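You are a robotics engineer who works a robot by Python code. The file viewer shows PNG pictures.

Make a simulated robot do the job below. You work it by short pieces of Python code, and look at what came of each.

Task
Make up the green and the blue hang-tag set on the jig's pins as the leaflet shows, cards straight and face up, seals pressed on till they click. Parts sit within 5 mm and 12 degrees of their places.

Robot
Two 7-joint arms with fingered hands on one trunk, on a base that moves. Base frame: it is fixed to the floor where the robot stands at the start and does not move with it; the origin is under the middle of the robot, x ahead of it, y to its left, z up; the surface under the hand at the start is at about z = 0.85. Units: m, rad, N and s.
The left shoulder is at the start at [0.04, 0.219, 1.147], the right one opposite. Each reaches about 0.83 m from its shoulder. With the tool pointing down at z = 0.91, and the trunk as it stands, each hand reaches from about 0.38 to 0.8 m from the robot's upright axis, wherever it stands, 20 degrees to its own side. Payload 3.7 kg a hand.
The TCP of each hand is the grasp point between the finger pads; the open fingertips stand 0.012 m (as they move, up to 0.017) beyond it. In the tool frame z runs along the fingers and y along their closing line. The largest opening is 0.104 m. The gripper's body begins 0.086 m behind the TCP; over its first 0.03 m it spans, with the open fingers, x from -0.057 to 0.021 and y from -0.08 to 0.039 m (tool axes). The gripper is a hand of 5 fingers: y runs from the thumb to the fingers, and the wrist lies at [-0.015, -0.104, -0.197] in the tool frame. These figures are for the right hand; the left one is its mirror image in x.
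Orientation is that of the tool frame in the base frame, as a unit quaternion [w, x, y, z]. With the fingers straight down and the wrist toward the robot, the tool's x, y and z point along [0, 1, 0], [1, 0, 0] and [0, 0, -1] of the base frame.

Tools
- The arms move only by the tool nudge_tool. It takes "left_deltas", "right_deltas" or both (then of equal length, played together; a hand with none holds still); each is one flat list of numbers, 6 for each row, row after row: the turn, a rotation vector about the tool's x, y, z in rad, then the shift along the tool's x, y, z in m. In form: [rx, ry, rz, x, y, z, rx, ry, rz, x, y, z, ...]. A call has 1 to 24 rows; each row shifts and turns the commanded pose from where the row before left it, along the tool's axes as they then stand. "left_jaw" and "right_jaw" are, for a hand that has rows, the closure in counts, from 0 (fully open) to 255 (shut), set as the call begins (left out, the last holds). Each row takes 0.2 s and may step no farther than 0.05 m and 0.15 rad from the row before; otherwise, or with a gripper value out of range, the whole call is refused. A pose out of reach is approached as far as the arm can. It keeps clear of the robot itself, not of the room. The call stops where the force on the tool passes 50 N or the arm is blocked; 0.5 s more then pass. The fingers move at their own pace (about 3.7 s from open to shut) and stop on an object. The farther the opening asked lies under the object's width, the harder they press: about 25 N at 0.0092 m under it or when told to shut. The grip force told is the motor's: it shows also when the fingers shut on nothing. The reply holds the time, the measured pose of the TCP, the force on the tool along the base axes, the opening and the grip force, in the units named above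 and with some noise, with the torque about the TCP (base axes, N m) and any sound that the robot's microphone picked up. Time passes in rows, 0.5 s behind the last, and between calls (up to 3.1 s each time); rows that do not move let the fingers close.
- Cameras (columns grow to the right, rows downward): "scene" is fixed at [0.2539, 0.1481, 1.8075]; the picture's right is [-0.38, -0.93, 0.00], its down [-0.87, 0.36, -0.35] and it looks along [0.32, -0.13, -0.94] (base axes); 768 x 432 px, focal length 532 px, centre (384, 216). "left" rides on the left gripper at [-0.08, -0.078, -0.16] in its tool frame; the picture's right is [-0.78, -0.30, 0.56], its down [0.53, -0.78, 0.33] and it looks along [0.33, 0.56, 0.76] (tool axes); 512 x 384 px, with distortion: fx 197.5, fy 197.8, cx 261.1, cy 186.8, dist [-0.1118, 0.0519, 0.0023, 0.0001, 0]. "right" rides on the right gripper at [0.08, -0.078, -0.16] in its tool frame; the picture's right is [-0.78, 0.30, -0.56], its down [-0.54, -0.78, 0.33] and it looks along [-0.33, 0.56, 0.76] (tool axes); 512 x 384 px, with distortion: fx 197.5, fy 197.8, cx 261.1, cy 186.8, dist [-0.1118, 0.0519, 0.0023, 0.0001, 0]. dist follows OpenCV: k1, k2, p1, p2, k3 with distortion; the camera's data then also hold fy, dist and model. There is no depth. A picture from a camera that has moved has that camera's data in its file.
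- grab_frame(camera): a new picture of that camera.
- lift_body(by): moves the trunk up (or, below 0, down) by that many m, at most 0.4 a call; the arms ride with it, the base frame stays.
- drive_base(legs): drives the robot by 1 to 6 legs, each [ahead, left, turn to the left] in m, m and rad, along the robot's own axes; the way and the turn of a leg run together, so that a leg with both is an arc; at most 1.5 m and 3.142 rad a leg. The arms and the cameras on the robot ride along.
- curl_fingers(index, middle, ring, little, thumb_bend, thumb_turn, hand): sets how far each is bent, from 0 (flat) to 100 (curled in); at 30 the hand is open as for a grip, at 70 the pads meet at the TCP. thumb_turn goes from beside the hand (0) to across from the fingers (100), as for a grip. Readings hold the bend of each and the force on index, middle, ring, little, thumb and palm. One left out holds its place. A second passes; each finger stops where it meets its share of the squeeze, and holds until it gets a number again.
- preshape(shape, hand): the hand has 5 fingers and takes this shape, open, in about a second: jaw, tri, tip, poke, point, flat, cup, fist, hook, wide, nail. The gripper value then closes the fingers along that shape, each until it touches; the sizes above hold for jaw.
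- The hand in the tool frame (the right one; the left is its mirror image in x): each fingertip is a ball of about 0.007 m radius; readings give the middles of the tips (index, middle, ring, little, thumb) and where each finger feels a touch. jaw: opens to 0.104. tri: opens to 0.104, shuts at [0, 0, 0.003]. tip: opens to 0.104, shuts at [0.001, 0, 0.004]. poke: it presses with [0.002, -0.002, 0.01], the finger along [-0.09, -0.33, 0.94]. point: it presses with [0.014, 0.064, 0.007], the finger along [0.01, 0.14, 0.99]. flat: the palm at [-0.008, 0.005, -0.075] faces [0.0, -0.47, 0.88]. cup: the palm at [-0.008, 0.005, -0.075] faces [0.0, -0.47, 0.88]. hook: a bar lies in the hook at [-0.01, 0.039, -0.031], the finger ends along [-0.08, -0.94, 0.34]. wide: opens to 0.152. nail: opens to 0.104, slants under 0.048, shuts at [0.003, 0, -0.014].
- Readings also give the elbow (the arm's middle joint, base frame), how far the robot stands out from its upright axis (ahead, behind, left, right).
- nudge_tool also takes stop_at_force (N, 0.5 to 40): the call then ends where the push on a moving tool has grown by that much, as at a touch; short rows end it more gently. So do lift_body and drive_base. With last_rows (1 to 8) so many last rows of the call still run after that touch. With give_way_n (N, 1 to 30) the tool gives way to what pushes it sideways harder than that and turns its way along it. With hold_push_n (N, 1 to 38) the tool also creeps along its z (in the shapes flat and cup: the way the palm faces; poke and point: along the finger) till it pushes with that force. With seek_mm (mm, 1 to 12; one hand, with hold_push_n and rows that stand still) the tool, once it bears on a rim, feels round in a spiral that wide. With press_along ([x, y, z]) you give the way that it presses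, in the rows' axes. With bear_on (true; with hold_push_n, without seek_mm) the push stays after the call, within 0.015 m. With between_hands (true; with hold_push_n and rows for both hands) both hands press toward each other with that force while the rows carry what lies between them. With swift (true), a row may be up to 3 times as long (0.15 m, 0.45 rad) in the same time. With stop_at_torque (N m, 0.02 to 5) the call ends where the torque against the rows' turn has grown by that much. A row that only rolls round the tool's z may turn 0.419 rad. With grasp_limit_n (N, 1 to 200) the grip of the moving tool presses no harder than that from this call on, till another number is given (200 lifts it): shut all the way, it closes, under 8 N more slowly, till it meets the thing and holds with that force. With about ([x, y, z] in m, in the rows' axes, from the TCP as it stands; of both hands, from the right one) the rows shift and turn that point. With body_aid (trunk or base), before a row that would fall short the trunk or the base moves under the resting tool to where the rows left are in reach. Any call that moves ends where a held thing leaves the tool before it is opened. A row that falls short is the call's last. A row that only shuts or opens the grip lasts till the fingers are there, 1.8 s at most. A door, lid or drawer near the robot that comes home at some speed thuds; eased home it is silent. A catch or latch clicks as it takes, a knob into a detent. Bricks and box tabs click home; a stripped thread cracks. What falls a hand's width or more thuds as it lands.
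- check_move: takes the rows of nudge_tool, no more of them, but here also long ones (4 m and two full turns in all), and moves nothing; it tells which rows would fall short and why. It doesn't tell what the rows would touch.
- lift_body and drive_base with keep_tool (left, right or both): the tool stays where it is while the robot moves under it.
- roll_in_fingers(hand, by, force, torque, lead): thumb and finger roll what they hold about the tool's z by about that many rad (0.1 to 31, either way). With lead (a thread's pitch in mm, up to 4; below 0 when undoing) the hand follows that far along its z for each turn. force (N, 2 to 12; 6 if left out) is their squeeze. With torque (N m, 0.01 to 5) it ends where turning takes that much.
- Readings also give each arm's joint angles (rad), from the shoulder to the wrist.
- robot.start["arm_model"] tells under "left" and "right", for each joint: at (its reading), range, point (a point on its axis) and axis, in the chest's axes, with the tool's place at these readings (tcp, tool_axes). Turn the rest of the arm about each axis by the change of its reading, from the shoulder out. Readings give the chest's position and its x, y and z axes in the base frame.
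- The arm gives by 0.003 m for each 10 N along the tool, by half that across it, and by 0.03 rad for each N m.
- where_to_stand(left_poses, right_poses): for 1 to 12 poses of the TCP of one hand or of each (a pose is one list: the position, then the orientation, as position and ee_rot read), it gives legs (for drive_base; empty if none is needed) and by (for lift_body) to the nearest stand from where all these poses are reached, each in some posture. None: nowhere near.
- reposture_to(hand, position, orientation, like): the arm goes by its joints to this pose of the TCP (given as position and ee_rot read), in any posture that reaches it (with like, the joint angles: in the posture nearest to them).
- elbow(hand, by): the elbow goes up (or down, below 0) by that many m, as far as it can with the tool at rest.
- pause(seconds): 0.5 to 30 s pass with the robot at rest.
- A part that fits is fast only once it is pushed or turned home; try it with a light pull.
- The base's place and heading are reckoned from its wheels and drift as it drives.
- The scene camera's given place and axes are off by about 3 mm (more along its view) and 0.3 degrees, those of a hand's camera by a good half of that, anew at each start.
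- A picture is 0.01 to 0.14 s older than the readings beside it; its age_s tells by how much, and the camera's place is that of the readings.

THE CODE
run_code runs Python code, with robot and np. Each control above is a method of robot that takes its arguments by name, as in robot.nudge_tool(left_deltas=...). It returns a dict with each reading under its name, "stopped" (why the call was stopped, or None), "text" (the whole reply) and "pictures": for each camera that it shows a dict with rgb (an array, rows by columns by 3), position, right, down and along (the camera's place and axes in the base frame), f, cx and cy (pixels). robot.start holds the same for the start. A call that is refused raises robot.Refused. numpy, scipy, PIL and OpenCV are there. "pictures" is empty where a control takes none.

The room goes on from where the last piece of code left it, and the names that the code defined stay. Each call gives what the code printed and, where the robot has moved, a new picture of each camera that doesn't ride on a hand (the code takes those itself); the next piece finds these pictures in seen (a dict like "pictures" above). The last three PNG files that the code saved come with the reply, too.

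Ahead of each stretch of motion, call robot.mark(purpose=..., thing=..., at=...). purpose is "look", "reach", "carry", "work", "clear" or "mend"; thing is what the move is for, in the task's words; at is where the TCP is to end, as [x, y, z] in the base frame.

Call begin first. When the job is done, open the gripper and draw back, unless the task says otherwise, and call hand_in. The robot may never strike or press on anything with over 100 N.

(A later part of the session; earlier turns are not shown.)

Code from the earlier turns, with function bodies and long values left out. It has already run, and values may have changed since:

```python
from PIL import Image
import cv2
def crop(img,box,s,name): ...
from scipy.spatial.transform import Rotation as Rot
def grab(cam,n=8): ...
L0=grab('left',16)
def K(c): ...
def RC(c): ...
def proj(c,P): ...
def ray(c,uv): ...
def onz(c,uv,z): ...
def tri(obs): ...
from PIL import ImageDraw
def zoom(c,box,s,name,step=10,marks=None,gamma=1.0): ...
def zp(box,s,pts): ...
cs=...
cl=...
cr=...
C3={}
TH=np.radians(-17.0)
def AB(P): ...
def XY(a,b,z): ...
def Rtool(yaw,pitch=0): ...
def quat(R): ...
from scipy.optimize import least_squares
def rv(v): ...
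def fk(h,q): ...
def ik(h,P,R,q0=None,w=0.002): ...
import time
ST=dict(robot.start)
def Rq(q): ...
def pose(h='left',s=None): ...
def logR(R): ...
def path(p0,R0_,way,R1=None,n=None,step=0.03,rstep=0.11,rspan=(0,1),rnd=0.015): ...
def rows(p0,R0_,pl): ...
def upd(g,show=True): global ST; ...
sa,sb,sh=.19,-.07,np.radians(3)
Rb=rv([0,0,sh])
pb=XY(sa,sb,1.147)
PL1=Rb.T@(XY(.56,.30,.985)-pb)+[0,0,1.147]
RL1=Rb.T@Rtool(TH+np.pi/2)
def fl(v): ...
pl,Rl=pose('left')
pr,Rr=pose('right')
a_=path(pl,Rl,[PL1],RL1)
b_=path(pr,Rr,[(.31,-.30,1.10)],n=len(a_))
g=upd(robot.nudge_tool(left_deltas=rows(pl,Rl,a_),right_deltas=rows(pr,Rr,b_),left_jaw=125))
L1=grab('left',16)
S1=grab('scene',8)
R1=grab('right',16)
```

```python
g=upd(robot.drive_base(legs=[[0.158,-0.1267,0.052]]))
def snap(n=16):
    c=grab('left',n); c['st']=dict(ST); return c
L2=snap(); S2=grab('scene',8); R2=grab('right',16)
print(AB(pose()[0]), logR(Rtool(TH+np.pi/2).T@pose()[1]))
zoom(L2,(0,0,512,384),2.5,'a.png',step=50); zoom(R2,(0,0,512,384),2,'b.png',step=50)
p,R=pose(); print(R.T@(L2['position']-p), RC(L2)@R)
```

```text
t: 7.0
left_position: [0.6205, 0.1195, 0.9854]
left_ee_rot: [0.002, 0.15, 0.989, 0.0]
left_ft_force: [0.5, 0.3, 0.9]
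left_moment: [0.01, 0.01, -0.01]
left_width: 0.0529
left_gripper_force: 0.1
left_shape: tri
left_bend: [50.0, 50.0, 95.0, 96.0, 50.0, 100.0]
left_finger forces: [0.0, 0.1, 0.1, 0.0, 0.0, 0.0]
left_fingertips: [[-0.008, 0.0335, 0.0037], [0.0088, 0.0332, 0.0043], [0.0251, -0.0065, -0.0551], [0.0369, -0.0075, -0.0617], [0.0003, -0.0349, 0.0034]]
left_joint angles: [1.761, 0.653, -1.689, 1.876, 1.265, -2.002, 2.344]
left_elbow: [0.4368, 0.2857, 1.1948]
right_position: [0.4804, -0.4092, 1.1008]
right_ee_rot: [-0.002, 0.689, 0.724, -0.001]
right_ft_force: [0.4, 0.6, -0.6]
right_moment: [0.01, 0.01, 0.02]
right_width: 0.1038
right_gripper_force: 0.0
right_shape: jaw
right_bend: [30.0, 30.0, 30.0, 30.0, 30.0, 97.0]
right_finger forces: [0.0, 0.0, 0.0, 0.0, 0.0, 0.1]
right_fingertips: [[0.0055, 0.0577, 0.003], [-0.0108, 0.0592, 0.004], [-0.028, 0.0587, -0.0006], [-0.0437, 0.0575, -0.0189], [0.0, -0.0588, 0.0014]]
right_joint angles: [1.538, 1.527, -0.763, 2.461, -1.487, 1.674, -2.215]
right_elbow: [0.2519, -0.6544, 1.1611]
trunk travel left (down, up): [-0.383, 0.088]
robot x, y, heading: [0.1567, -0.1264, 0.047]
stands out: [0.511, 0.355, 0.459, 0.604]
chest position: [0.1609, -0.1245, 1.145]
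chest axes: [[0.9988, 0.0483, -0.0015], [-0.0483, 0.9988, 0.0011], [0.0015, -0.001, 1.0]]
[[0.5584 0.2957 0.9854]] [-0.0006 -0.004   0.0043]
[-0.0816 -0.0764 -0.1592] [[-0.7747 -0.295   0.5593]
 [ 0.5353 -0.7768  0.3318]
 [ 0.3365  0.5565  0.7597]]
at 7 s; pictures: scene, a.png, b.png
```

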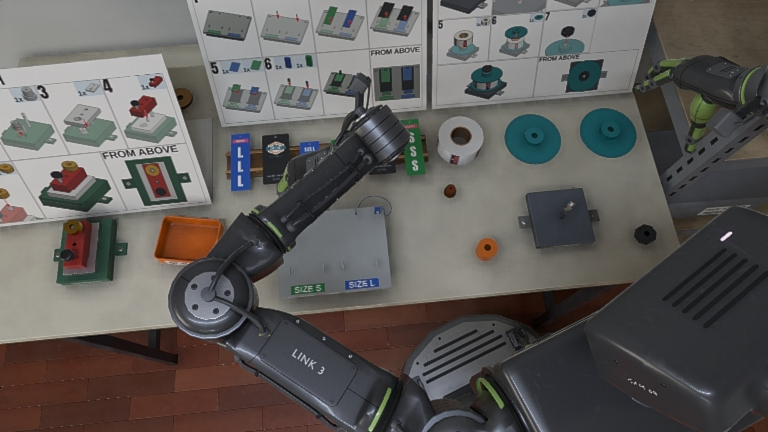

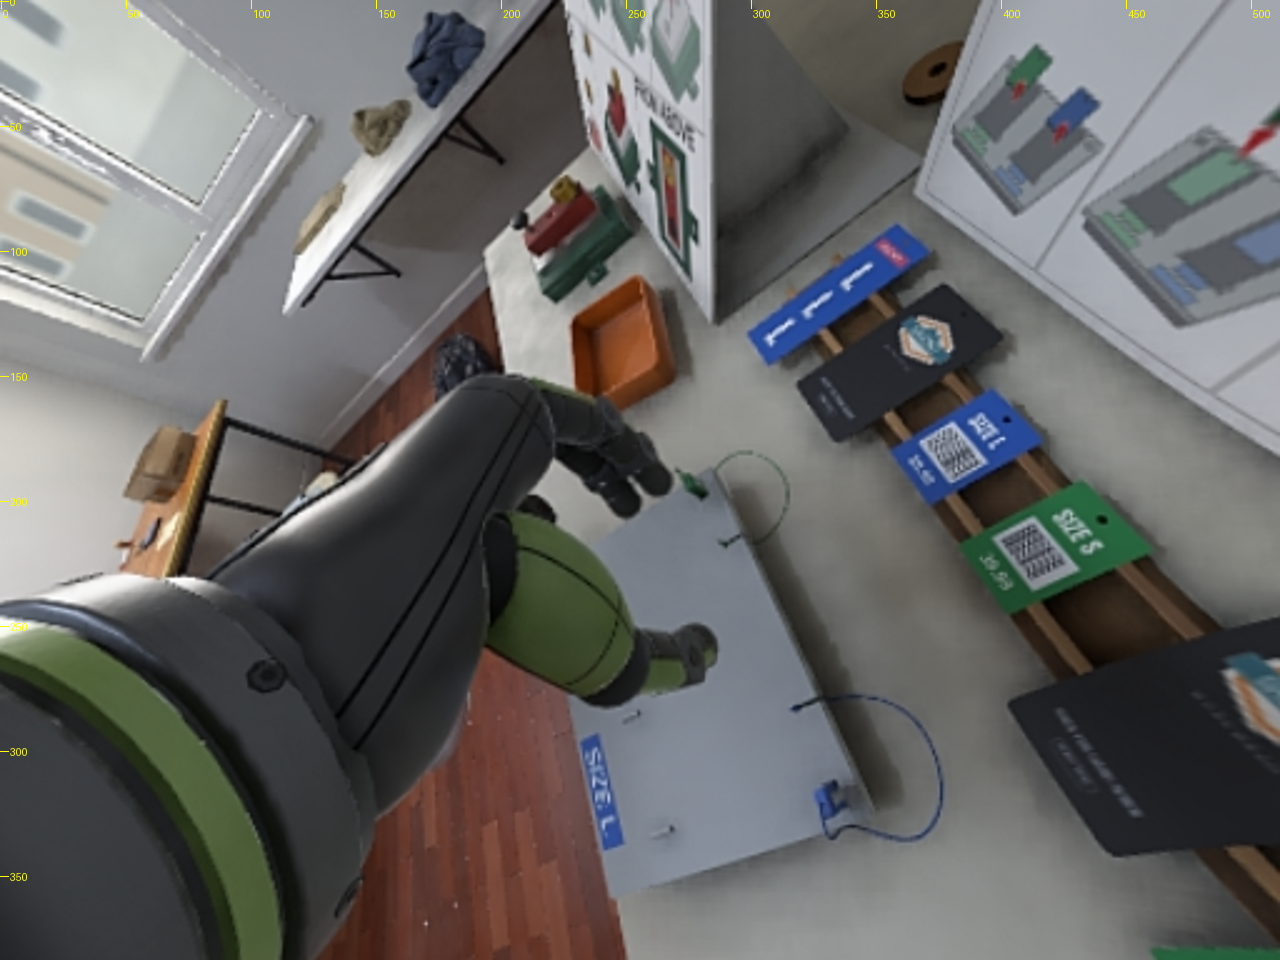

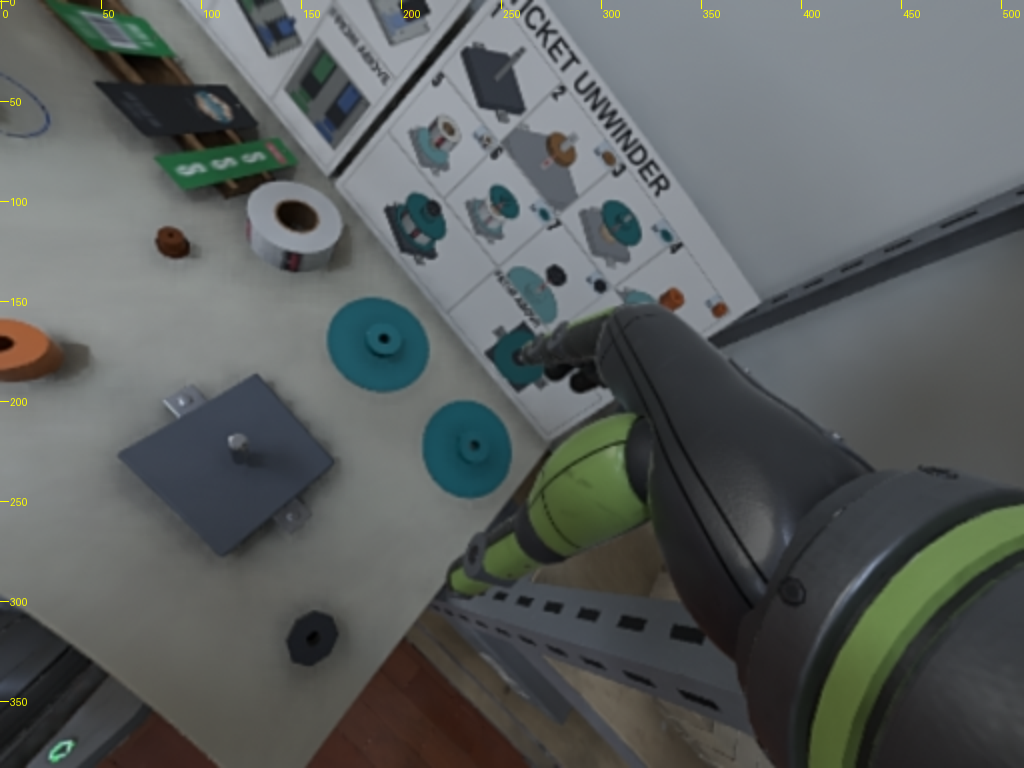

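```python
zoom(L2,(262,172,325,228),16,'a.png',step=10,gamma=0.8)
zoom(L2,(308,268,384,342),14,'b.png',step=10,gamma=0.8)
zoom(L2,(345,145,475,255),9,'c.png',step=10,gamma=0.8)
```

```text
at 7 s; pictures: a.png, b.png, c.png
```

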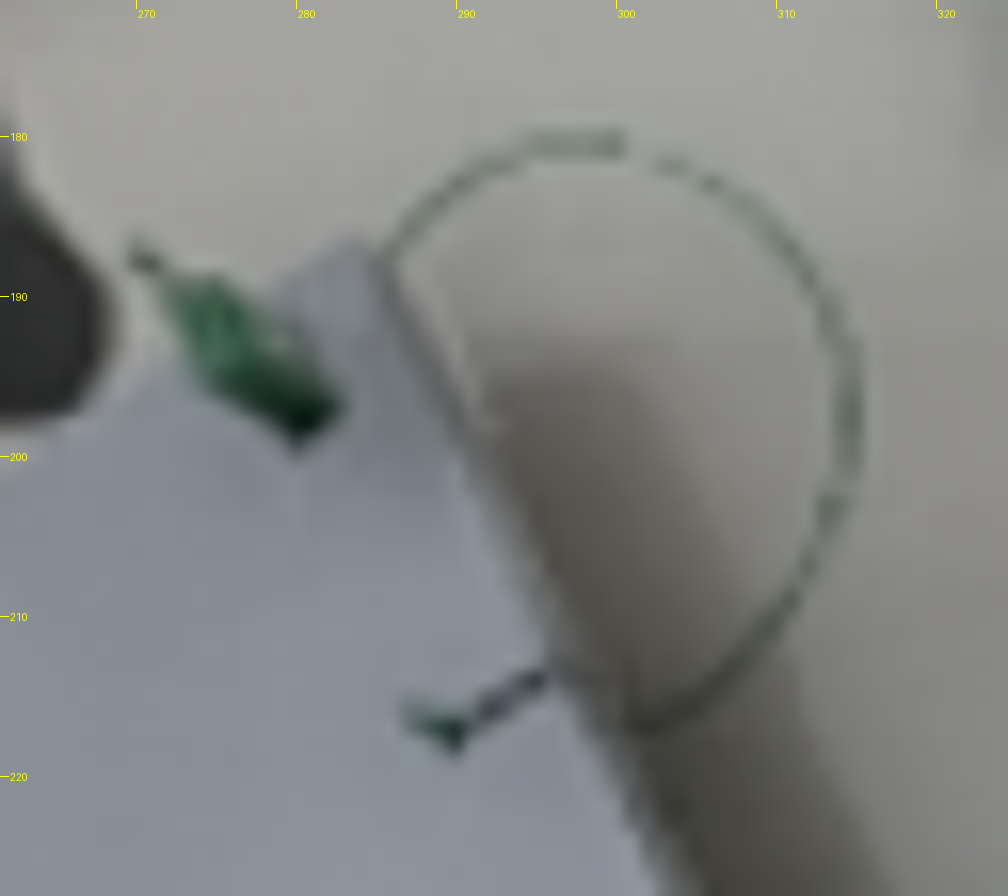

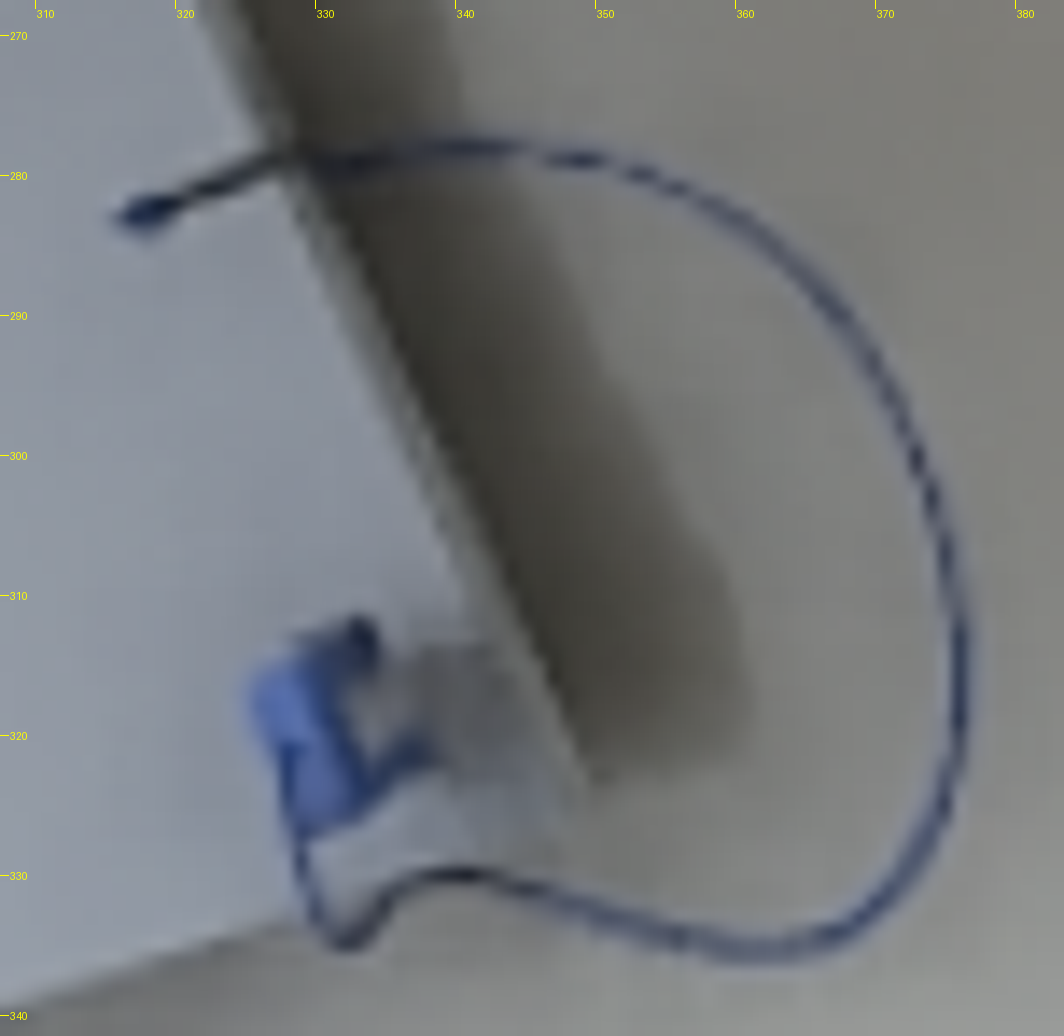

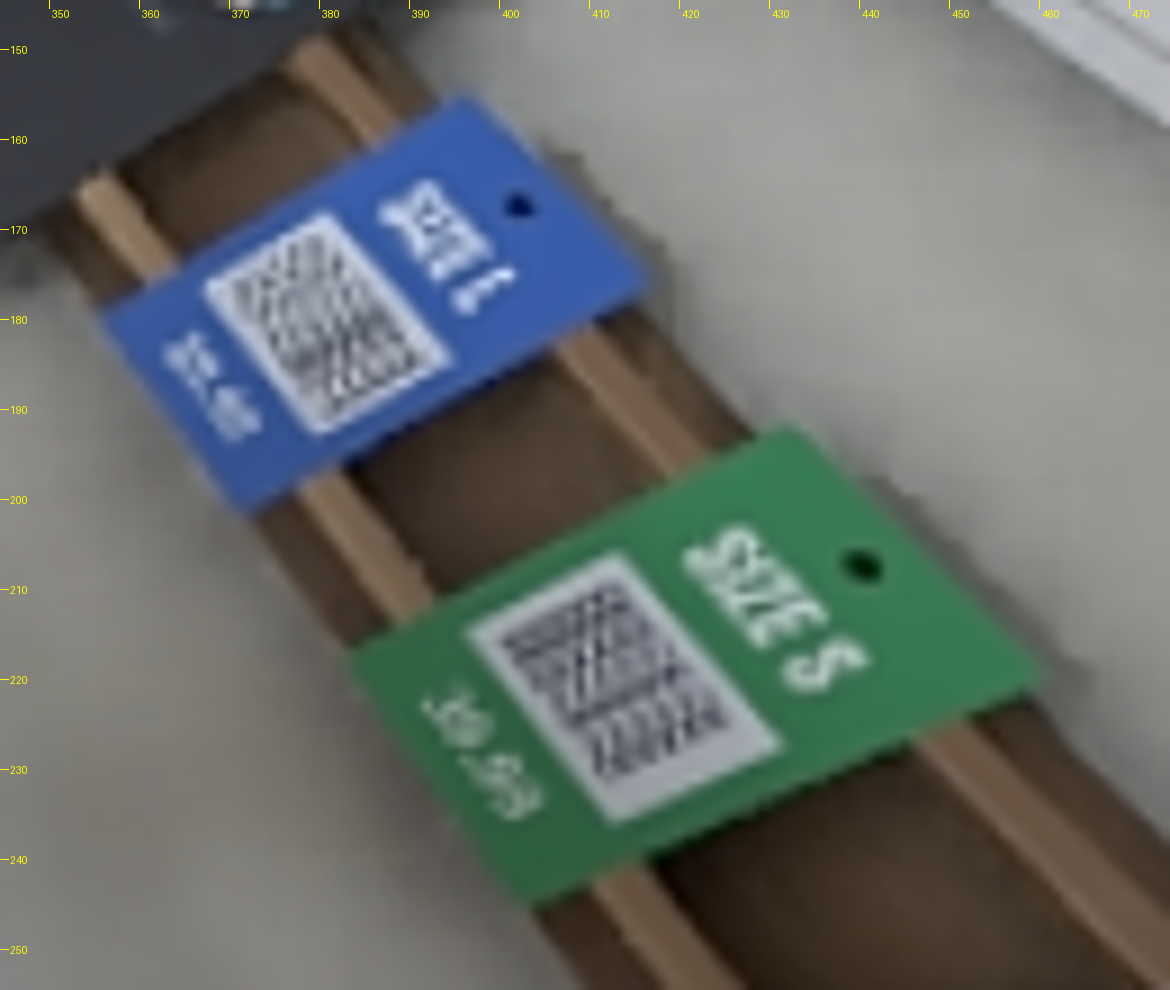

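```python
from scipy.ndimage import map_coordinates, gaussian_filter1d
MAB=rv([0,0,-TH])   # base -> ab
def toab(c):
    o=dict(c)
    for k in ['position','right','down','along']: o[k]=MAB@c[k]
    o['M']=RC(o); return o
def RC(c):
    if 'M' in c: return c['M']
    M=np.array([c['right'],c['down'],c['along']]); u,s,vt=np.linalg.svd(M); return u@vt
def corr(c,d):
    """d: shift and turn in the camera's own axes"""
    o=dict(c); o['position']=c['position']+c['M'].T@d[:3]; o['M']=rv(d[3:6])@c['M']; return o
def wcorr(c,d):
    o=dict(c); R=rv([0,0,d[2]]); c0=np.array([.2,0,0]); o['position']=R@(c['position']-c0)+c0+[d[0],d[1],0]; o['M']=c['M']@R.T; return o
V={k:toab(globals()[k]) for k in ['S0','S1','S2','L0','L1','L2','R0','R1','R2']}
# roll, leaflet edge, thumb
print('roll',tri([(V['S1'],(460.5,135)),(V['R2'],(148.5,107.5)),(V['R1'],(220,97.5)),(V['R0'],(238,163))]))
print('roll edge',onz(V['S1'],[(438,136)],0.895))
print('leaf foot',tri([(V['S1'],(212,204)),(V['L2'],(286,129)),(V['L1'],(372,86)),(V['L0'],(272,186))]))
print('leaf top',tri([(V['S0'],(163,54)),(V['L0'],(200,78.5))]))
p,R=pose(); CT=dict(L2); CT['position']=R.T@(L2['position']-p); CT['M']=RC(L2)@R
for nm,uv,x in [('tip',(280,257),0),('ip',(277,266),-.006),('mcp',(250,268),-.008),('mcp out',(245,283),0),('ip out',(275,276),0),('ix tip',(261,191),-.008),('mid tip',(250,200),.009),('dip',(249,174),-.012),('pip',(238,166),-.012),('knuckle',(203,150),-.008)]:
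    d=ray(CT,uv)[0]; print(nm,CT['position']+d*(x-CT['position'][0])/d[0])
print(proj(CT,ST['left_fingertips']))
zoom(L2,(185,140,305,295),7,'a.png',marks=proj(CT,ST['left_fingertips']),gamma=.6)
```

```text
roll (array([0.6904, 0.0232, 0.8902]), [array([-1.4 ,  2.22]), array([ 0.28, -0.31]), array([ 0.79, -0.03]), array([1.01, 0.13])])
roll edge [[0.6943 0.0646 0.895 ]]
leaf foot (array([0.6093, 0.5132, 0.8587]), [array([-1.95, -0.6 ]), array([-0.78, -0.06]), array([0.32, 0.24]), array([ 1.5 , -0.15])])
leaf top (array([0.7519, 0.5113, 1.1217]), [array([-1.72,  1.14]), array([ 0.89, -1.35])])
tip [ 0.     -0.0317  0.0085]
ip [-0.006  -0.0431 -0.0144]
mcp [-0.008  -0.0461 -0.0537]
mcp out [ 0.     -0.0526 -0.0519]
ip out [-0.     -0.0488 -0.0118]
ix tip [-0.008   0.0376  0.0027]
mid tip [0.009  0.0371 0.0042]
dip [-0.012   0.048  -0.0191]
pip [-0.012   0.0498 -0.0356]
knuckle [-0.008   0.0483 -0.0756]
[[262.6946 194.3843]
 [251.1259 202.8134]
 [204.1252 234.1505]
 [188.0111 240.5836]
 [278.1787 260.2274]]
at 7 s; pictures: a.png
```

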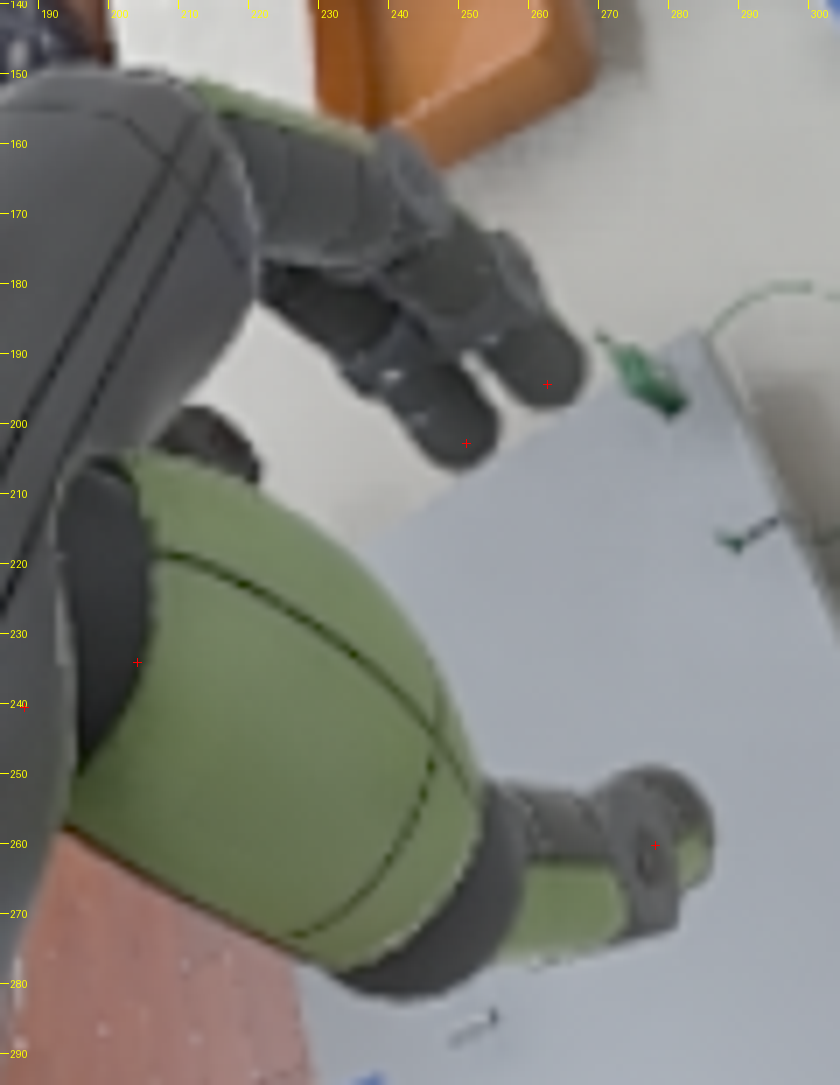

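```python
CMD={'p':pose()[0].copy(),'R':pose()[1].copy()}
# commanded pose after the drive, from the base's reckoned move
Rd=rv([0,0,0.047-0.003]); print('pred',Rd@(PL1-[-.002,.0011,0])+[.1567,-.1264,0],pose()[0])
def RT(dyaw=0,pitch=0,roll=0): return Rtool(TH+np.pi/2+dyaw,pitch)@rv([roll,0,0])
LOG=[]
def go(way,R1=None,jaw=None,show=True,pre=0,post=0,check=False,nk={},**kw):
    way=[XY(*w) for w in way]
    pl=path(CMD['p'],CMD['R'],way,R1,**kw)
    rr=[0.]*6*pre+rows(CMD['p'],CMD['R'],pl)+[0.]*6*post
    if check: return robot.check_move(left_deltas=rr)['text']
    a=dict(nk)
    if jaw is not None: a['left_jaw']=int(jaw)
    g=upd(robot.nudge_tool(left_deltas=rr,**a),False)
    CMD['p'],CMD['R']=pl[-1]
    if show: brief(g)
    if g['stopped']: CMD['p'],CMD['R']=pose()
    return g
def brief(g):
    p,R=pose()
    print('t',g['t'],'stopped',g['stopped'],'ab',AB(p)[0],'err mm',np.round(1e3*(MAB@(p-CMD['p'])),1),'rot',np.round(logR(CMD['R'].T@R),4))
    print('  F',g['left_ft_force'],'w',g['left_width'],'gf',g['left_gripper_force'],'ff',g['left_finger forces'],'q',g['left_joint angles'],'chest',g['chest position'])
    print('  tips',[g['left_fingertips'][i] for i in (0,1,4)])
    for ln in g['text'].split('\n'):
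        k=ln.split(':')[0]
        if k not in robot.start and 'joints allow' not in k: print('  >>',ln)
print(go([(.62,.19,.97),(.695,.118,.912)],RT(),check=True,rnd=.05))
g=go([(.62,.19,.97),(.695,.118,.912)],RT(),jaw=143,rnd=.05)
L3=snap(); S3=grab('scene',8); R3=grab('right',16)
zoom(L3,(0,0,512,384),2.5,'a.png',step=50); zoom(R3,(0,0,200,150),6,'b.png',step=50)
p,R=pose(); print(R.T@(L3['position']-p), RC(L3)@R)
```

```text
pred [0.6228 0.1144 0.985 ] [0.6205 0.1195 0.9854]
every row is in reach
left fingertips at the last pose, as now bent (base frame): [[0.718, -0.06, 0.907], [0.7, -0.055, 0.907], [0.673, -0.089, 0.966], [0.661, -0.087, 0.972], [0.689, -0.123, 0.908]]
t 9.7 stopped None ab [0.6944 0.1185 0.9105] err mm [-0.6  0.5 -1.5] rot [-0.0037  0.0026  0.0004]
  F [-0.4, -1.0, -1.2] w 0.0447 gf 0.1 ff [0.0, 0.0, 0.0, 0.1, 0.0, 0.0] q [1.599, -0.087, -1.765, 1.079, 1.236, -1.88, 2.342] chest [0.1613, -0.1253, 1.1475]
  tips [[-0.0089, 0.0297, 0.0047], [0.0094, 0.03, 0.0045], [-0.0002, -0.0308, 0.0023]]
[-0.0803 -0.0782 -0.1595] [[-0.7744 -0.2994  0.5574]
 [ 0.5379 -0.7754  0.3308]
 [ 0.3332  0.556   0.7615]]
at 10 s; pictures: scene, a.png, b.png
```

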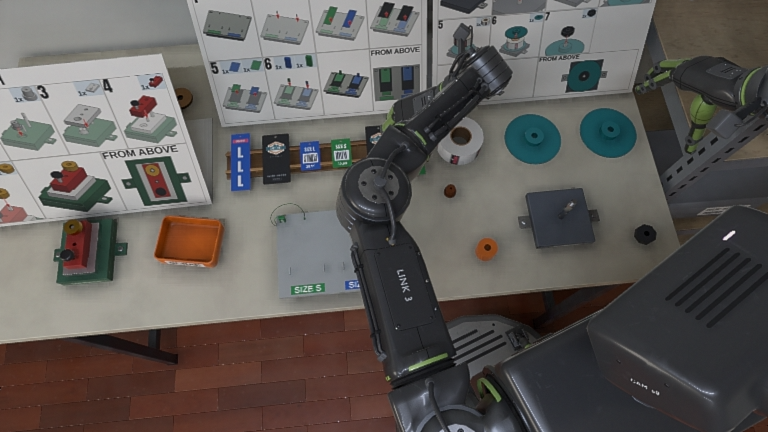

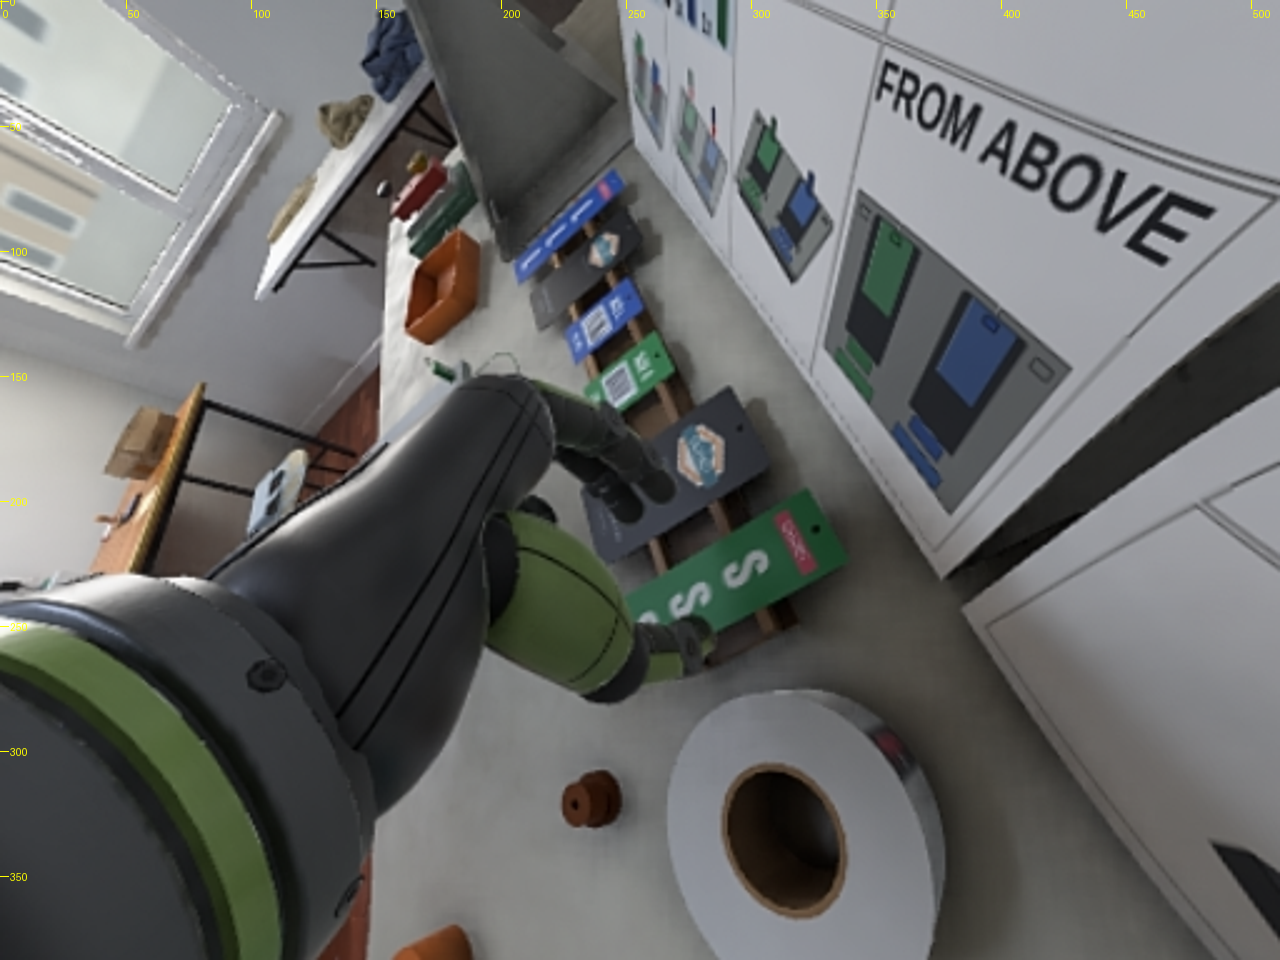

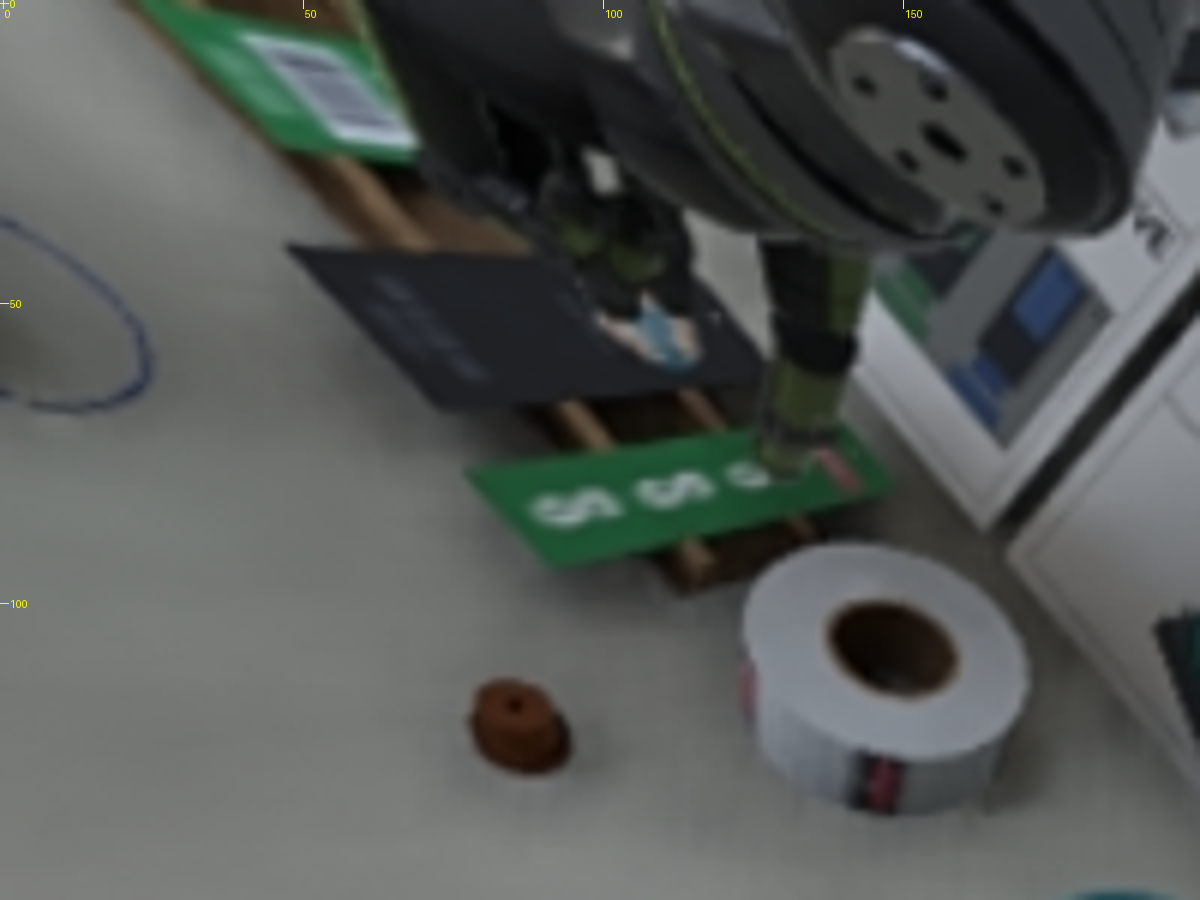

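```python
V['L3']=toab(L3); V['R3']=toab(R3); V['S3']=toab(S3)
TYP={'bs':'s','gs':'s','k1':'k','k2':'k','bt':'t','gt':'t','lS':'l','lL':'l','jig':'j'}
COL={'bs':'b','gs':'g','k1':'k','k2':'k','bt':'b','gt':'g','lS':'g','lL':'b','jig':'j'}
PAR={'zc':np.array([.872]),'zj':np.array([.887]),'ds':np.array([.124,.036]),'dk':np.array([.105,.052]),'dt':np.array([.06,.0375]),'dl':np.array([.0165,.06]),'dj':np.array([.152,.2]),'drift':np.zeros(3),'th':np.array([.0006])}
SIG={'drift':np.array([.005,.005,.01]),'th':np.array([.001])}
for k in C3:
    c=AB(C3[k].mean(0))[0] if k[0]!='l' else onz(V['S0'],cs[k],.887).mean(0)
    PAR[k]=np.array([c[0],c[1],0.])
PAR['jig']=np.array([.484,.285,0])
for m,s in (('mS',[.003,.003,.006,.005,.005,.005]),('mL',[.002,.002,.003,.004,.004,.004]),('mR',[.002,.002,.003,.004,.004,.004])):
    PAR[m]=np.zeros(6); SIG[m]=np.array(s)
PRE={'L0','L1','R0','R1'}
def addview(n):
    if n[0]!='S' and 'e'+n not in PAR: PAR['e'+n]=np.zeros(6); SIG['e'+n]=np.array([.0005]*3+[.0015]*3)
for n in V: addview(n)
def cam(n,P=None):
    P=PAR if P is None else P
    c=corr(V[n],P['m'+n[0]]+P.get('e'+n,0))
    if n in PRE or n[0]=='S': c=wcorr(c,P['drift'])
    return c
def rect(k,P=None):
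    P=PAR if P is None else P
    L,W=P['d'+TYP[k]]; a,b,t=P[k]; z=P['zj'][0] if TYP[k] in 'lj' else P['zc'][0]
    q=np.array([[L,W,0],[L,-W,0],[-L,-W,0],[-L,W,0]])/2
    return q@rv([0,0,t]).T+[a,b,z]
PO=[]  # point observations: view, fn(P)->3D, uv, sigma
def corner(k,i): return lambda P: rect(k,P)[i]
rough=[]
for n,d in (('S0',cs),('L0',cl),('R0',cr)):
    for k in d:
        for i in range(4): rough.append((n,corner(k,i),d[k][i],.5))
def addr(n,k,s,pts,box=(0,0)):
    for i,q in enumerate(pts):
        if q is not None: rough.append((n,corner(k,i),zp(box,s,q),.7))
addr('L2','bs',2.5,[(899,224),(932,252),(771,366),(747,333)]); addr('L2','k1',2.5,[(946,282),(1004,336),(837,444),(795,384)])
addr('L2','bt',9,[(466,90),(657,287),(240,520),(97,317)],(345,145)); addr('L2','gt',9,[(791,421),(1052,681),(523,912),(342,656)],(345,145))
addr('L2','k2',2.5,[None,None,(1114,859),(1006,703)]); addr('L2','lL',2.5,[(598,733),(624,846),(604,851),(580,739)])
addr('L2','jig',2.5,[(711,466),(870,815),(613,897),None])
addr('L3','gs',2.5,[(807,489),(849,561),None,None]); addr('L3','k2',2.5,[(731,386),(772,467),(603,565),None]); addr('L3','gt',2.5,[(657,331),(676,371),None,None]); addr('L3','bt',2.5,[(629,278),(644,309),(576,364),(565,331)]); addr('L3','bs',2.5,[(615,169),(626,186),(520,284),(514,264)])
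addr('L1','lS',2.5,[(805,539),(866,641),(840,655),(782,551)]); addr('L1','lL',2.5,[(911,714),(1012,878),(973,889),(880,728)]); addr('L1','bs',2.5,[None,None,(1043,243),(996,214)]); addr('L1','k1',2.5,[None,None,(1207,309),(1099,255)]); addr('L1','jig',2.5,[(1005,357),None,None,(763,523)])
addr('R3','gs',6,[(845,423),(898,489),(551,570),(464,469)]); addr('R3','k2',6,[None,None,(441,412),(284,243)])
addr('S0','jig',8,[(116,207),(968,127),(1040,776),(141,868)],(262,190)); addr('L0','jig',6.5,[None,None,(1153,705),(199,815)],(305,135))
def solve(free,PO,EO,loss='soft_l1',extra=None):
    idx={};o=0
    for k in free: idx[k]=slice(o,o+len(PAR[k])); o+=len(PAR[k])
    def un(x): return {**PAR,**{k:x[idx[k]] for k in free}}
    views=set([o[0] for o in PO]+[o[0] for o in EO])
    def f(x):
        P=un(x); cc={n:cam(n,P) for n in views}; r=[]
        for n,fn,uv,s in PO: r.append((proj(cc[n],fn(P))[0]-uv)/s)
        for n,fn,uv,nn,s,tag in EO: r.append(((proj(cc[n],fn(P))-uv)*nn).sum(1)/s)
        r=np.concatenate(r); r=np.sign(r)*np.sqrt(4*np.log1p(r*r/4))
        pr=[P[k]/SIG[k] for k in free if k in SIG]
        if extra: pr.append(extra(P))
        return np.concatenate([r]+pr)
    s=least_squares(f,np.concatenate([PAR[k] for k in free]),x_scale=1e-3,diff_step=None,max_nfev=25)
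    cov=np.linalg.pinv(s.jac.T@s.jac); sd=np.sqrt(np.diag(cov))
    for k in free: PAR[k]=s.x[idx[k]].copy()
    return {k:sd[idx[k]] for k in free},s
t0=time.time()
sd,s=solve([k for k in PAR if k!='th'],rough,[])
print(time.time()-t0,np.sqrt(np.mean(s.fun**2)))
for k in sd: print(k,np.round(PAR[k]*1e3,2),np.round(sd[k]*1e3,2))
```

```text
6.642023324966431 0.5023412745202765
zc [864.84] [2.14]
zj [880.81] [2.23]
ds [123.93  36.53] [0.53 0.35]
dk [106.79  53.2 ] [0.5  0.35]
dt [62.26 38.04] [0.41 0.36]
dl [15.64 60.36] [0.33 0.36]
dj [155.07 199.76] [0.84 0.93]
drift [-1.61  0.37 -5.34] [1.14 1.26 2.06]
bs [689.99 454.69  -6.58] [1.19 1.27 5.14]
k1 [689.77 384.87   1.6 ] [1.1  1.13 5.09]
bt [689.36 317.65  -5.04] [1.02 1.03 7.57]
gt [689.23 255.6   -2.45] [0.97 0.96 7.01]
k2 [689.59 178.01 -15.38] [0.95 0.94 4.78]
gs [689.23 113.21  -0.89] [0.95 0.96 4.3 ]
lS [418.23 333.09  -4.73] [1.21 1.17 8.87]
lL [417.96 236.85  -3.12] [1.13 1.11 7.28]
jig [485.23 285.     1.27] [1.1  1.06 3.83]
mS [-0.72 -0.06 -2.7   2.6   1.42 -0.92] [2.28 2.42 2.72 2.46 2.32 2.44]
mL [ 1.05  0.88  0.03  2.3  -2.63 -0.75] [1.3  1.12 1.57 2.28 2.02 2.16]
mR [ 1.59  0.64  0.22  2.15 -3.91  2.42] [1.52 1.43 1.96 2.94 2.81 2.46]
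eL0 [ 0.05  0.16  0.06  0.96 -0.51 -0.23] [0.48 0.48 0.46 1.28 1.38 1.3 ]
eL1 [ 0.03 -0.07  0.06 -0.23 -0.12  0.1 ] [0.46 0.47 0.45 1.37 1.4  1.33]
eL2 [ 0.15  0.14  0.05 -0.22 -0.32 -0.76] [0.45 0.44 0.45 1.34 1.37 1.34]
eR0 [ 0.14  0.05  0.03  0.51 -0.7   0.15] [0.48 0.48 0.48 1.33 1.32 1.36]
eR1 [ 0.  0. -0. -0.  0. -0.] [0.5 0.5 0.5 1.5 1.5 1.5]
eR2 [ 0.  0.  0.  0.  0. -0.] [0.5 0.5 0.5 1.5 1.5 1.5]
eL3 [-0.17 -0.17 -0.17 -0.19  0.58  0.79] [0.47 0.45 0.47 1.3  1.39 1.4 ]
eR3 [-0.04 -0.01 -0.02 -0.2   0.15  0.19] [0.49 0.48 0.49 1.36 1.34 1.39]
at 10 s; pictures: none, as the robot has not moved
```

```python
from scipy.ndimage import spline_filter
def samp(c,uv):
    if 'sp' not in c: c['sp']=[spline_filter(c['f32'][...,k].astype(float),3) for k in range(3)]
    return np.stack([map_coordinates(c['sp'][k],[uv[...,1],uv[...,0]],order=3,prefilter=False,mode='nearest') for k in range(3)],-1)
LUM=np.array([.299,.587,.114])
def iscol(col,p):
    r,g,b=p[...,0],p[...,1],p[...,2]
    if col=='b': return (b>r+45)&(b>g+25)
    if col=='g': return (g>r+25)&(g>b+10)
    if col=='k': return (p.max(-1)<90)&(b>=r-2)&(b-r<22)&(g<r+14)
    if col=='j': return (b>r+3)&(b<r+32)&(r>85)
HM=np.zeros((384,512),np.uint8)
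cv2.fillPoly(HM,[np.array([(0,236),(80,224),(150,170),(190,144),(240,152),(266,175),(277,200),(262,216),(250,230),(258,245),(283,240),(292,256),(284,278),(255,286),(196,265),(160,330),(140,384),(0,384)])],1)
def inview(n,uv):
    H,W=V[n]['rgb'].shape[:2]; ok=(uv[:,0]>4)&(uv[:,0]<W-5)&(uv[:,1]>4)&(uv[:,1]<H-5)
    if n[0]=='L':
        m=V[n].get('HM',HM); ok&=m[np.clip(uv[:,1],0,H-1).astype(int),np.clip(uv[:,0],0,W-1).astype(int)]==0
    return ok
def measure(n,u0,nn,col,rng=2.0,minc=18,outcheck=True):
    """u0 predicted px, nn outward normals -> offsets, ok"""
    ts=np.arange(-rng-2.5,rng+2.51,.25); pr=samp(V[n],u0[:,None,:]+nn[:,None,:]*ts[None,:,None]); Y=pr@LUM
    G=np.gradient(Y,.25,axis=1); off=np.zeros(len(u0)); ok=np.zeros(len(u0),bool)
    for i in range(len(u0)):
        g=np.abs(G[i]); best=None
        for j in range(10,len(ts)-10):
            if g[j]>=g[j-1] and g[j]>g[j+1] and abs(Y[i,j+6]-Y[i,j-6])>minc and (col is None or (iscol(col,pr[i,j-8]) and not (outcheck and iscol(col,pr[i,j+9])))):
                if best is None or g[j]>g[best]: best=j
        if best is not None:
            j=best; w=np.clip(G[i,j-6:j+7]*np.sign(G[i,j])-.25*g[j],0,None); off[i]=(w*ts[j-6:j+7]).sum()/w.sum(); ok[i]=True
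    return off,ok
def edgeobs(n,quad,col,tag,rng=2.0,sig=.25,margin=.003,thick=True,edges=(0,1,2,3),excl=None,**kw):
    c=cam(n); Q=quad(PAR); out=[]; ctr=Q.mean(0); up=np.cross(Q[3]-Q[0],Q[1]-Q[0]); up/=np.linalg.norm(up)
    for e in edges:
        A,B=Q[e],Q[(e+1)%4]; Ln=np.linalg.norm(B-A)
        t=np.linspace(margin/Ln,1-margin/Ln,200); X=A+t[:,None]*(B-A)
        Z=(X-c['position'])@c['M'].T; uv=proj(c,X); ok=(Z[:,2]>.02)&(np.hypot(Z[:,0],Z[:,1])<1.75*Z[:,2])&inview(n,uv)
        if excl is not None: ok&=~excl(uv)
        if ok.sum()<3: continue
        t=t[ok]; uv=uv[ok]; s=np.r_[0,np.cumsum(np.linalg.norm(np.diff(uv,axis=0),axis=1))]; _,ix=np.unique((s/1.5).astype(int),return_index=True); t=t[ix]
        outw=(A+B)/2-ctr; facing=thick and outw@(c['position']-A)>0
        X=A+t[:,None]*(B-A); u0=proj(c,X); tg=proj(c,X+(B-A)*1e-3)-u0; nn=np.c_[tg[:,1],-tg[:,0]]; nn/=np.linalg.norm(nn,axis=1,keepdims=True)
        nn*=np.sign(((proj(c,X+outw*1e-3)-u0)*nn).sum(1))[:,None]
        off,ok=measure(n,u0,nn,col,rng,**kw)
        if ok.sum()<3: continue
        def fn(P,e=e,t=t[ok],facing=facing,up=up):
            Q=quad(P); return Q[e]+t[:,None]*(Q[(e+1)%4]-Q[e])-(up*P['th'][0] if facing else 0)
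        out.append((n,fn,(u0+nn*off[:,None])[ok],nn[ok],sig,(tag,e)))
    return out
SEE={'S0':['bs','k1','bt','gt','k2','gs','lS','lL','jig'],'L0':['bs','k1','bt','gt','k2','gs','lS','lL','jig'],'R0':['bs','k1','bt','gt','k2','gs','lL'],'L1':['bs','k1','lS','lL','jig'],'R1':['bt','gt','k2','gs','lL'],'L2':['bs','k1','bt','gt','k2','lL','jig'],'R2':['gt','k2','gs'],'L3':['bs','bt','gt','k2','gs']}
def alledges(rng):
    EO=[]
    for n in SEE:
        for k in SEE[n]:
            ed=(0,1,2,3)
            if k=='jig':
                Q=rect(k); ed=[e for e in range(4) if ((Q[e]+Q[(e+1)%4])/2-Q.mean(0))@(cam(n)['position']-Q[e])<0]
            EO+=edgeobs(n,lambda P,k=k:rect(k,P),COL[k],k,rng,sig=.35,thick=TYP[k] in 'skt',edges=ed,minc=12 if k=='jig' else 18)
    return EO
def report(EO,th=.2):
    for n,fn,uv,nn,s,tag in EO:
        r=((uv-proj(cam(n),fn(PAR)))*nn).sum(1)
        if abs(np.median(r))>th: print('  ',n,tag,len(r),round(np.median(r),2),round(r.std(),2))
# camera in the tool frame, mean of the readings
L0['st']=robot.start
cts=[]
for c in (L0,L2,L3):
    p,R=pose('left',c['st']); cts.append((R.T@(c['position']-p),RC(c)@R)); print(cts[-1][0])
R=Rq([0.002,0.173,0.985,0.0]); print(R.T@(L1['position']-[0.4736,0.2213,0.9843]))
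# fingertip circles
def circ(n,c0,a0,a1,r=6.5):
    c0=np.array(c0,float)
    for it in range(3):
        an=np.radians(np.linspace(a0,a1,25)); nn=np.c_[np.cos(an),np.sin(an)]; u0=c0+r*nn
        off,ok=measure(n,u0,nn,None,2.0,10); U=(u0+nn*off[:,None])[ok]
        s=least_squares(lambda x:np.linalg.norm(U-x[:2],axis=1)-x[2],[*c0,r],loss='soft_l1',f_scale=.2); c0=s.x[:2]; r=s.x[2]
    return c0,r,U,np.std(s.fun)
for c0,a0,a1 in [((262,191.5),-35,135),((249.5,200),-35,135),((279,257),-130,50)]:
    o=circ('L2',c0,a0,a1); print(o[0],o[1],len(o[2]),o[3])
t0=time.time()
for rng in (2.0,1.0):
    EO=alledges(rng); sd,s=solve([k for k in PAR if k!='eR3'],[(n,f,u,2.) for n,f,u,_ in rough if n!='R3'][-6:],EO)
print(time.time()-t0,np.sqrt(np.mean(s.fun**2)),len(s.fun))
for k in sd: print(k,np.round(PAR[k]*1e3,2),np.round(sd[k]*1e3,2))
report(EO)
```

```text
[-0.08   -0.0754 -0.1576]
[-0.0816 -0.0764 -0.1592]
[-0.0803 -0.0782 -0.1595]
[-0.0805 -0.0774 -0.1605]
[262.3518 191.9318] 6.306987890327152 25 0.10618013824666736
[249.7858 200.5641] 6.298532815320723 25 0.08058536356210594
[276.9127 259.0916] 10.010640514798869 25 0.24722858557745728
14.580080270767212 0.5833288196083369 2872
zc [866.22] [1.86]
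zj [880.71] [1.83]
ds [123.45  37.22] [0.28 0.11]
dk [107.53  53.93] [0.24 0.13]
dt [61.12 38.21] [0.18 0.11]
dl [15.88 59.99] [0.06 0.17]
dj [155.72 199.88] [0.37 0.43]
drift [-0.02 -0.39 -2.78] [0.82 0.88 1.33]
th [0.33] [0.11]
bs [689.78 454.    -2.21] [0.91 0.92 2.38]
k1 [689.63 384.09   2.33] [0.84 0.84 2.48]
bt [689.67 317.28  -3.16] [0.79 0.77 3.88]
gt [689.8  255.24  -1.76] [0.76 0.73 3.18]
k2 [689.71 178.18 -15.42] [0.74 0.71 2.29]
gs [689.35 113.57  -1.69] [0.75 0.72 2.31]
lS [419.   332.7   -1.41] [0.9  0.89 3.66]
lL [418.87 236.48  -1.06] [0.86 0.84 2.6 ]
jig [485.99 284.54  -2.87] [0.83 0.79 2.14]
mS [-1.72  2.81 -1.28 -0.03  0.01 -2.59] [1.38 1.65 2.08 1.59 1.38 1.85]
mL [ 0.8   1.42  0.42  0.2  -4.68 -0.49] [1.11 0.81 1.39 1.4  1.21 1.61]
mR [4.16 0.48 2.49 0.13 0.94 2.81] [1.25 1.08 1.51 1.51 1.43 1.68]
eL0 [-0.07  0.18 -0.1   0.81 -0.54 -0.59] [0.46 0.47 0.43 1.03 1.14 1.05]
eL1 [ 0.27  0.12  0.19 -0.23 -0.45 -0.52] [0.41 0.43 0.38 1.07 1.25 0.99]
eL2 [ 0.27  0.03 -0.24  0.63 -0.86 -0.32] [0.39 0.4  0.35 1.02 1.14 1.04]
eR0 [ 0.06 -0.02  0.55  1.11 -0.31  0.59] [0.45 0.42 0.42 1.02 1.09 1.05]
eR1 [ 0.04 -0.04 -0.39 -1.88 -0.3   0.55] [0.47 0.43 0.43 1.03 1.11 1.09]
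eR2 [ 0.16  0.09 -0.09  0.79  0.74 -0.74] [0.46 0.45 0.46 1.14 1.18 1.14]
eL3 [-0.43 -0.24  0.16 -1.19  1.19  1.36] [0.43 0.42 0.38 1.06 1.18 1.15]
   S0 ('bt', 1) 14 -0.29 0.39
   S0 ('bt', 2) 7 -0.73 0.7
   L0 ('bt', 1) 8 -0.24 0.41
   L0 ('bt', 3) 9 -0.3 0.33
   L0 ('gs', 2) 3 0.63 0.35
   R0 ('bt', 2) 5 -0.48 0.35
   R0 ('gt', 2) 10 -0.2 0.33
   L1 ('k1', 1) 4 0.74 0.05
   L1 ('jig', 2) 9 -0.22 0.36
   R1 ('bt', 2) 5 -0.93 0.06
   R1 ('gt', 0) 9 -0.21 0.05
   R1 ('gt', 1) 5 -0.25 0.36
   R1 ('gt', 2) 7 -0.28 0.25
   L2 ('bt', 2) 16 0.29 0.14
   L2 ('gt', 0) 3 0.24 0.11
   R2 ('gt', 2) 10 -0.3 0.22
   L3 ('bt', 0) 4 -0.28 0.09
at 10 s; pictures: none, as the robot has not moved
```

```python
zj=PAR['zj'][0]; zc=PAR['zc'][0]
print('gbase',onz(cam('L1'),(425.9,177.5),zj),onz(cam('L2'),(290.06,217.4),zj),onz(cam('S0'),zp((262,190),8,(342,233)),zj),onz(cam('R0'),zp((0,0),5,(370,372)),zj))
print('gtip',tri([(cam('L1'),(427.9,174.1)),(cam('L2'),(286.6,215.9)),(cam('R0'),zp((0,0),5,(364,352)))]))
print('bbase',onz(cam('L2'),zp((308,268),14,(150,214)),zj),onz(cam('S0'),zp((262,190),8,(752,194)),zj),onz(cam('R0'),zp((0,0),5,(581,585)),zj))
def ortho(n,a0,a1,b0,b1,z,res,name=None,gamma=.8,grid=.01,marks=None,c=None):
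    c=cam(n) if c is None else c
    A,B=np.meshgrid(np.arange(a1,a0,-res),np.arange(b1,b0,-res),indexing='ij')
    uv=proj(c,np.c_[A.ravel(),B.ravel(),np.full(A.size,z)]).reshape(*A.shape,2).astype(np.float32)
    im=cv2.remap(V[n]['f32'],uv[...,0],uv[...,1],cv2.INTER_CUBIC); im=Image.fromarray((255*np.clip(im/255,0,1)**gamma).astype(np.uint8)); d=ImageDraw.Draw(im)
    for a in np.arange(np.ceil(a0/grid)*grid,a1,grid): y=(a1-a)/res; d.line([0,y,8,y],fill='yellow'); d.text((10,y-5),'%.0f'%(a*1e3),fill='yellow')
    for b in np.arange(np.ceil(b0/grid)*grid,b1,grid): x=(b1-b)/res; d.line([x,0,x,8],fill='yellow'); d.text((x+2,8),'%.0f'%(b*1e3),fill='yellow')
    for a,b in (marks or []): x=(b1-b)/res;y=(a1-a)/res; d.line([x-5,y,x+5,y],fill='red'); d.line([x,y-5,x,y+5],fill='red')
    if name: im.save(name)
    return im
def cat(ims,name):
    W=sum(i.width for i in ims);H=max(i.height for i in ims); o=Image.new('RGB',(W,H));x=0
    for i in ims: o.paste(i,(x,0)); x+=i.width
    o.save(name)
ortho('L3',.64,.76,.07,.22,zc,.000125,'a.png')
cat([ortho(n,.525,.575,.315,.35,zj,.0001,grid=.005) for n in ('L1','L2','R0')],'b.png')
ortho('L2',.65,.73,.23,.345,zc,.0001,'c.png')
```

```text
gbase [[0.5516 0.3324 0.8807]] [[0.5522 0.3322 0.8807]] [[0.5514 0.3322 0.8807]] [[0.5523 0.3333 0.8807]]
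gtip (array([0.5518, 0.332 , 0.8911]), [array([-0.38, -0.01]), array([0.17, 0.23]), array([ 0.03, -0.19])])
bbase [[0.5516 0.2366 0.8807]] [[0.5517 0.2368 0.8807]] [[0.553  0.2366 0.8807]]
at 10 s; pictures: a.png, b.png, c.png
```

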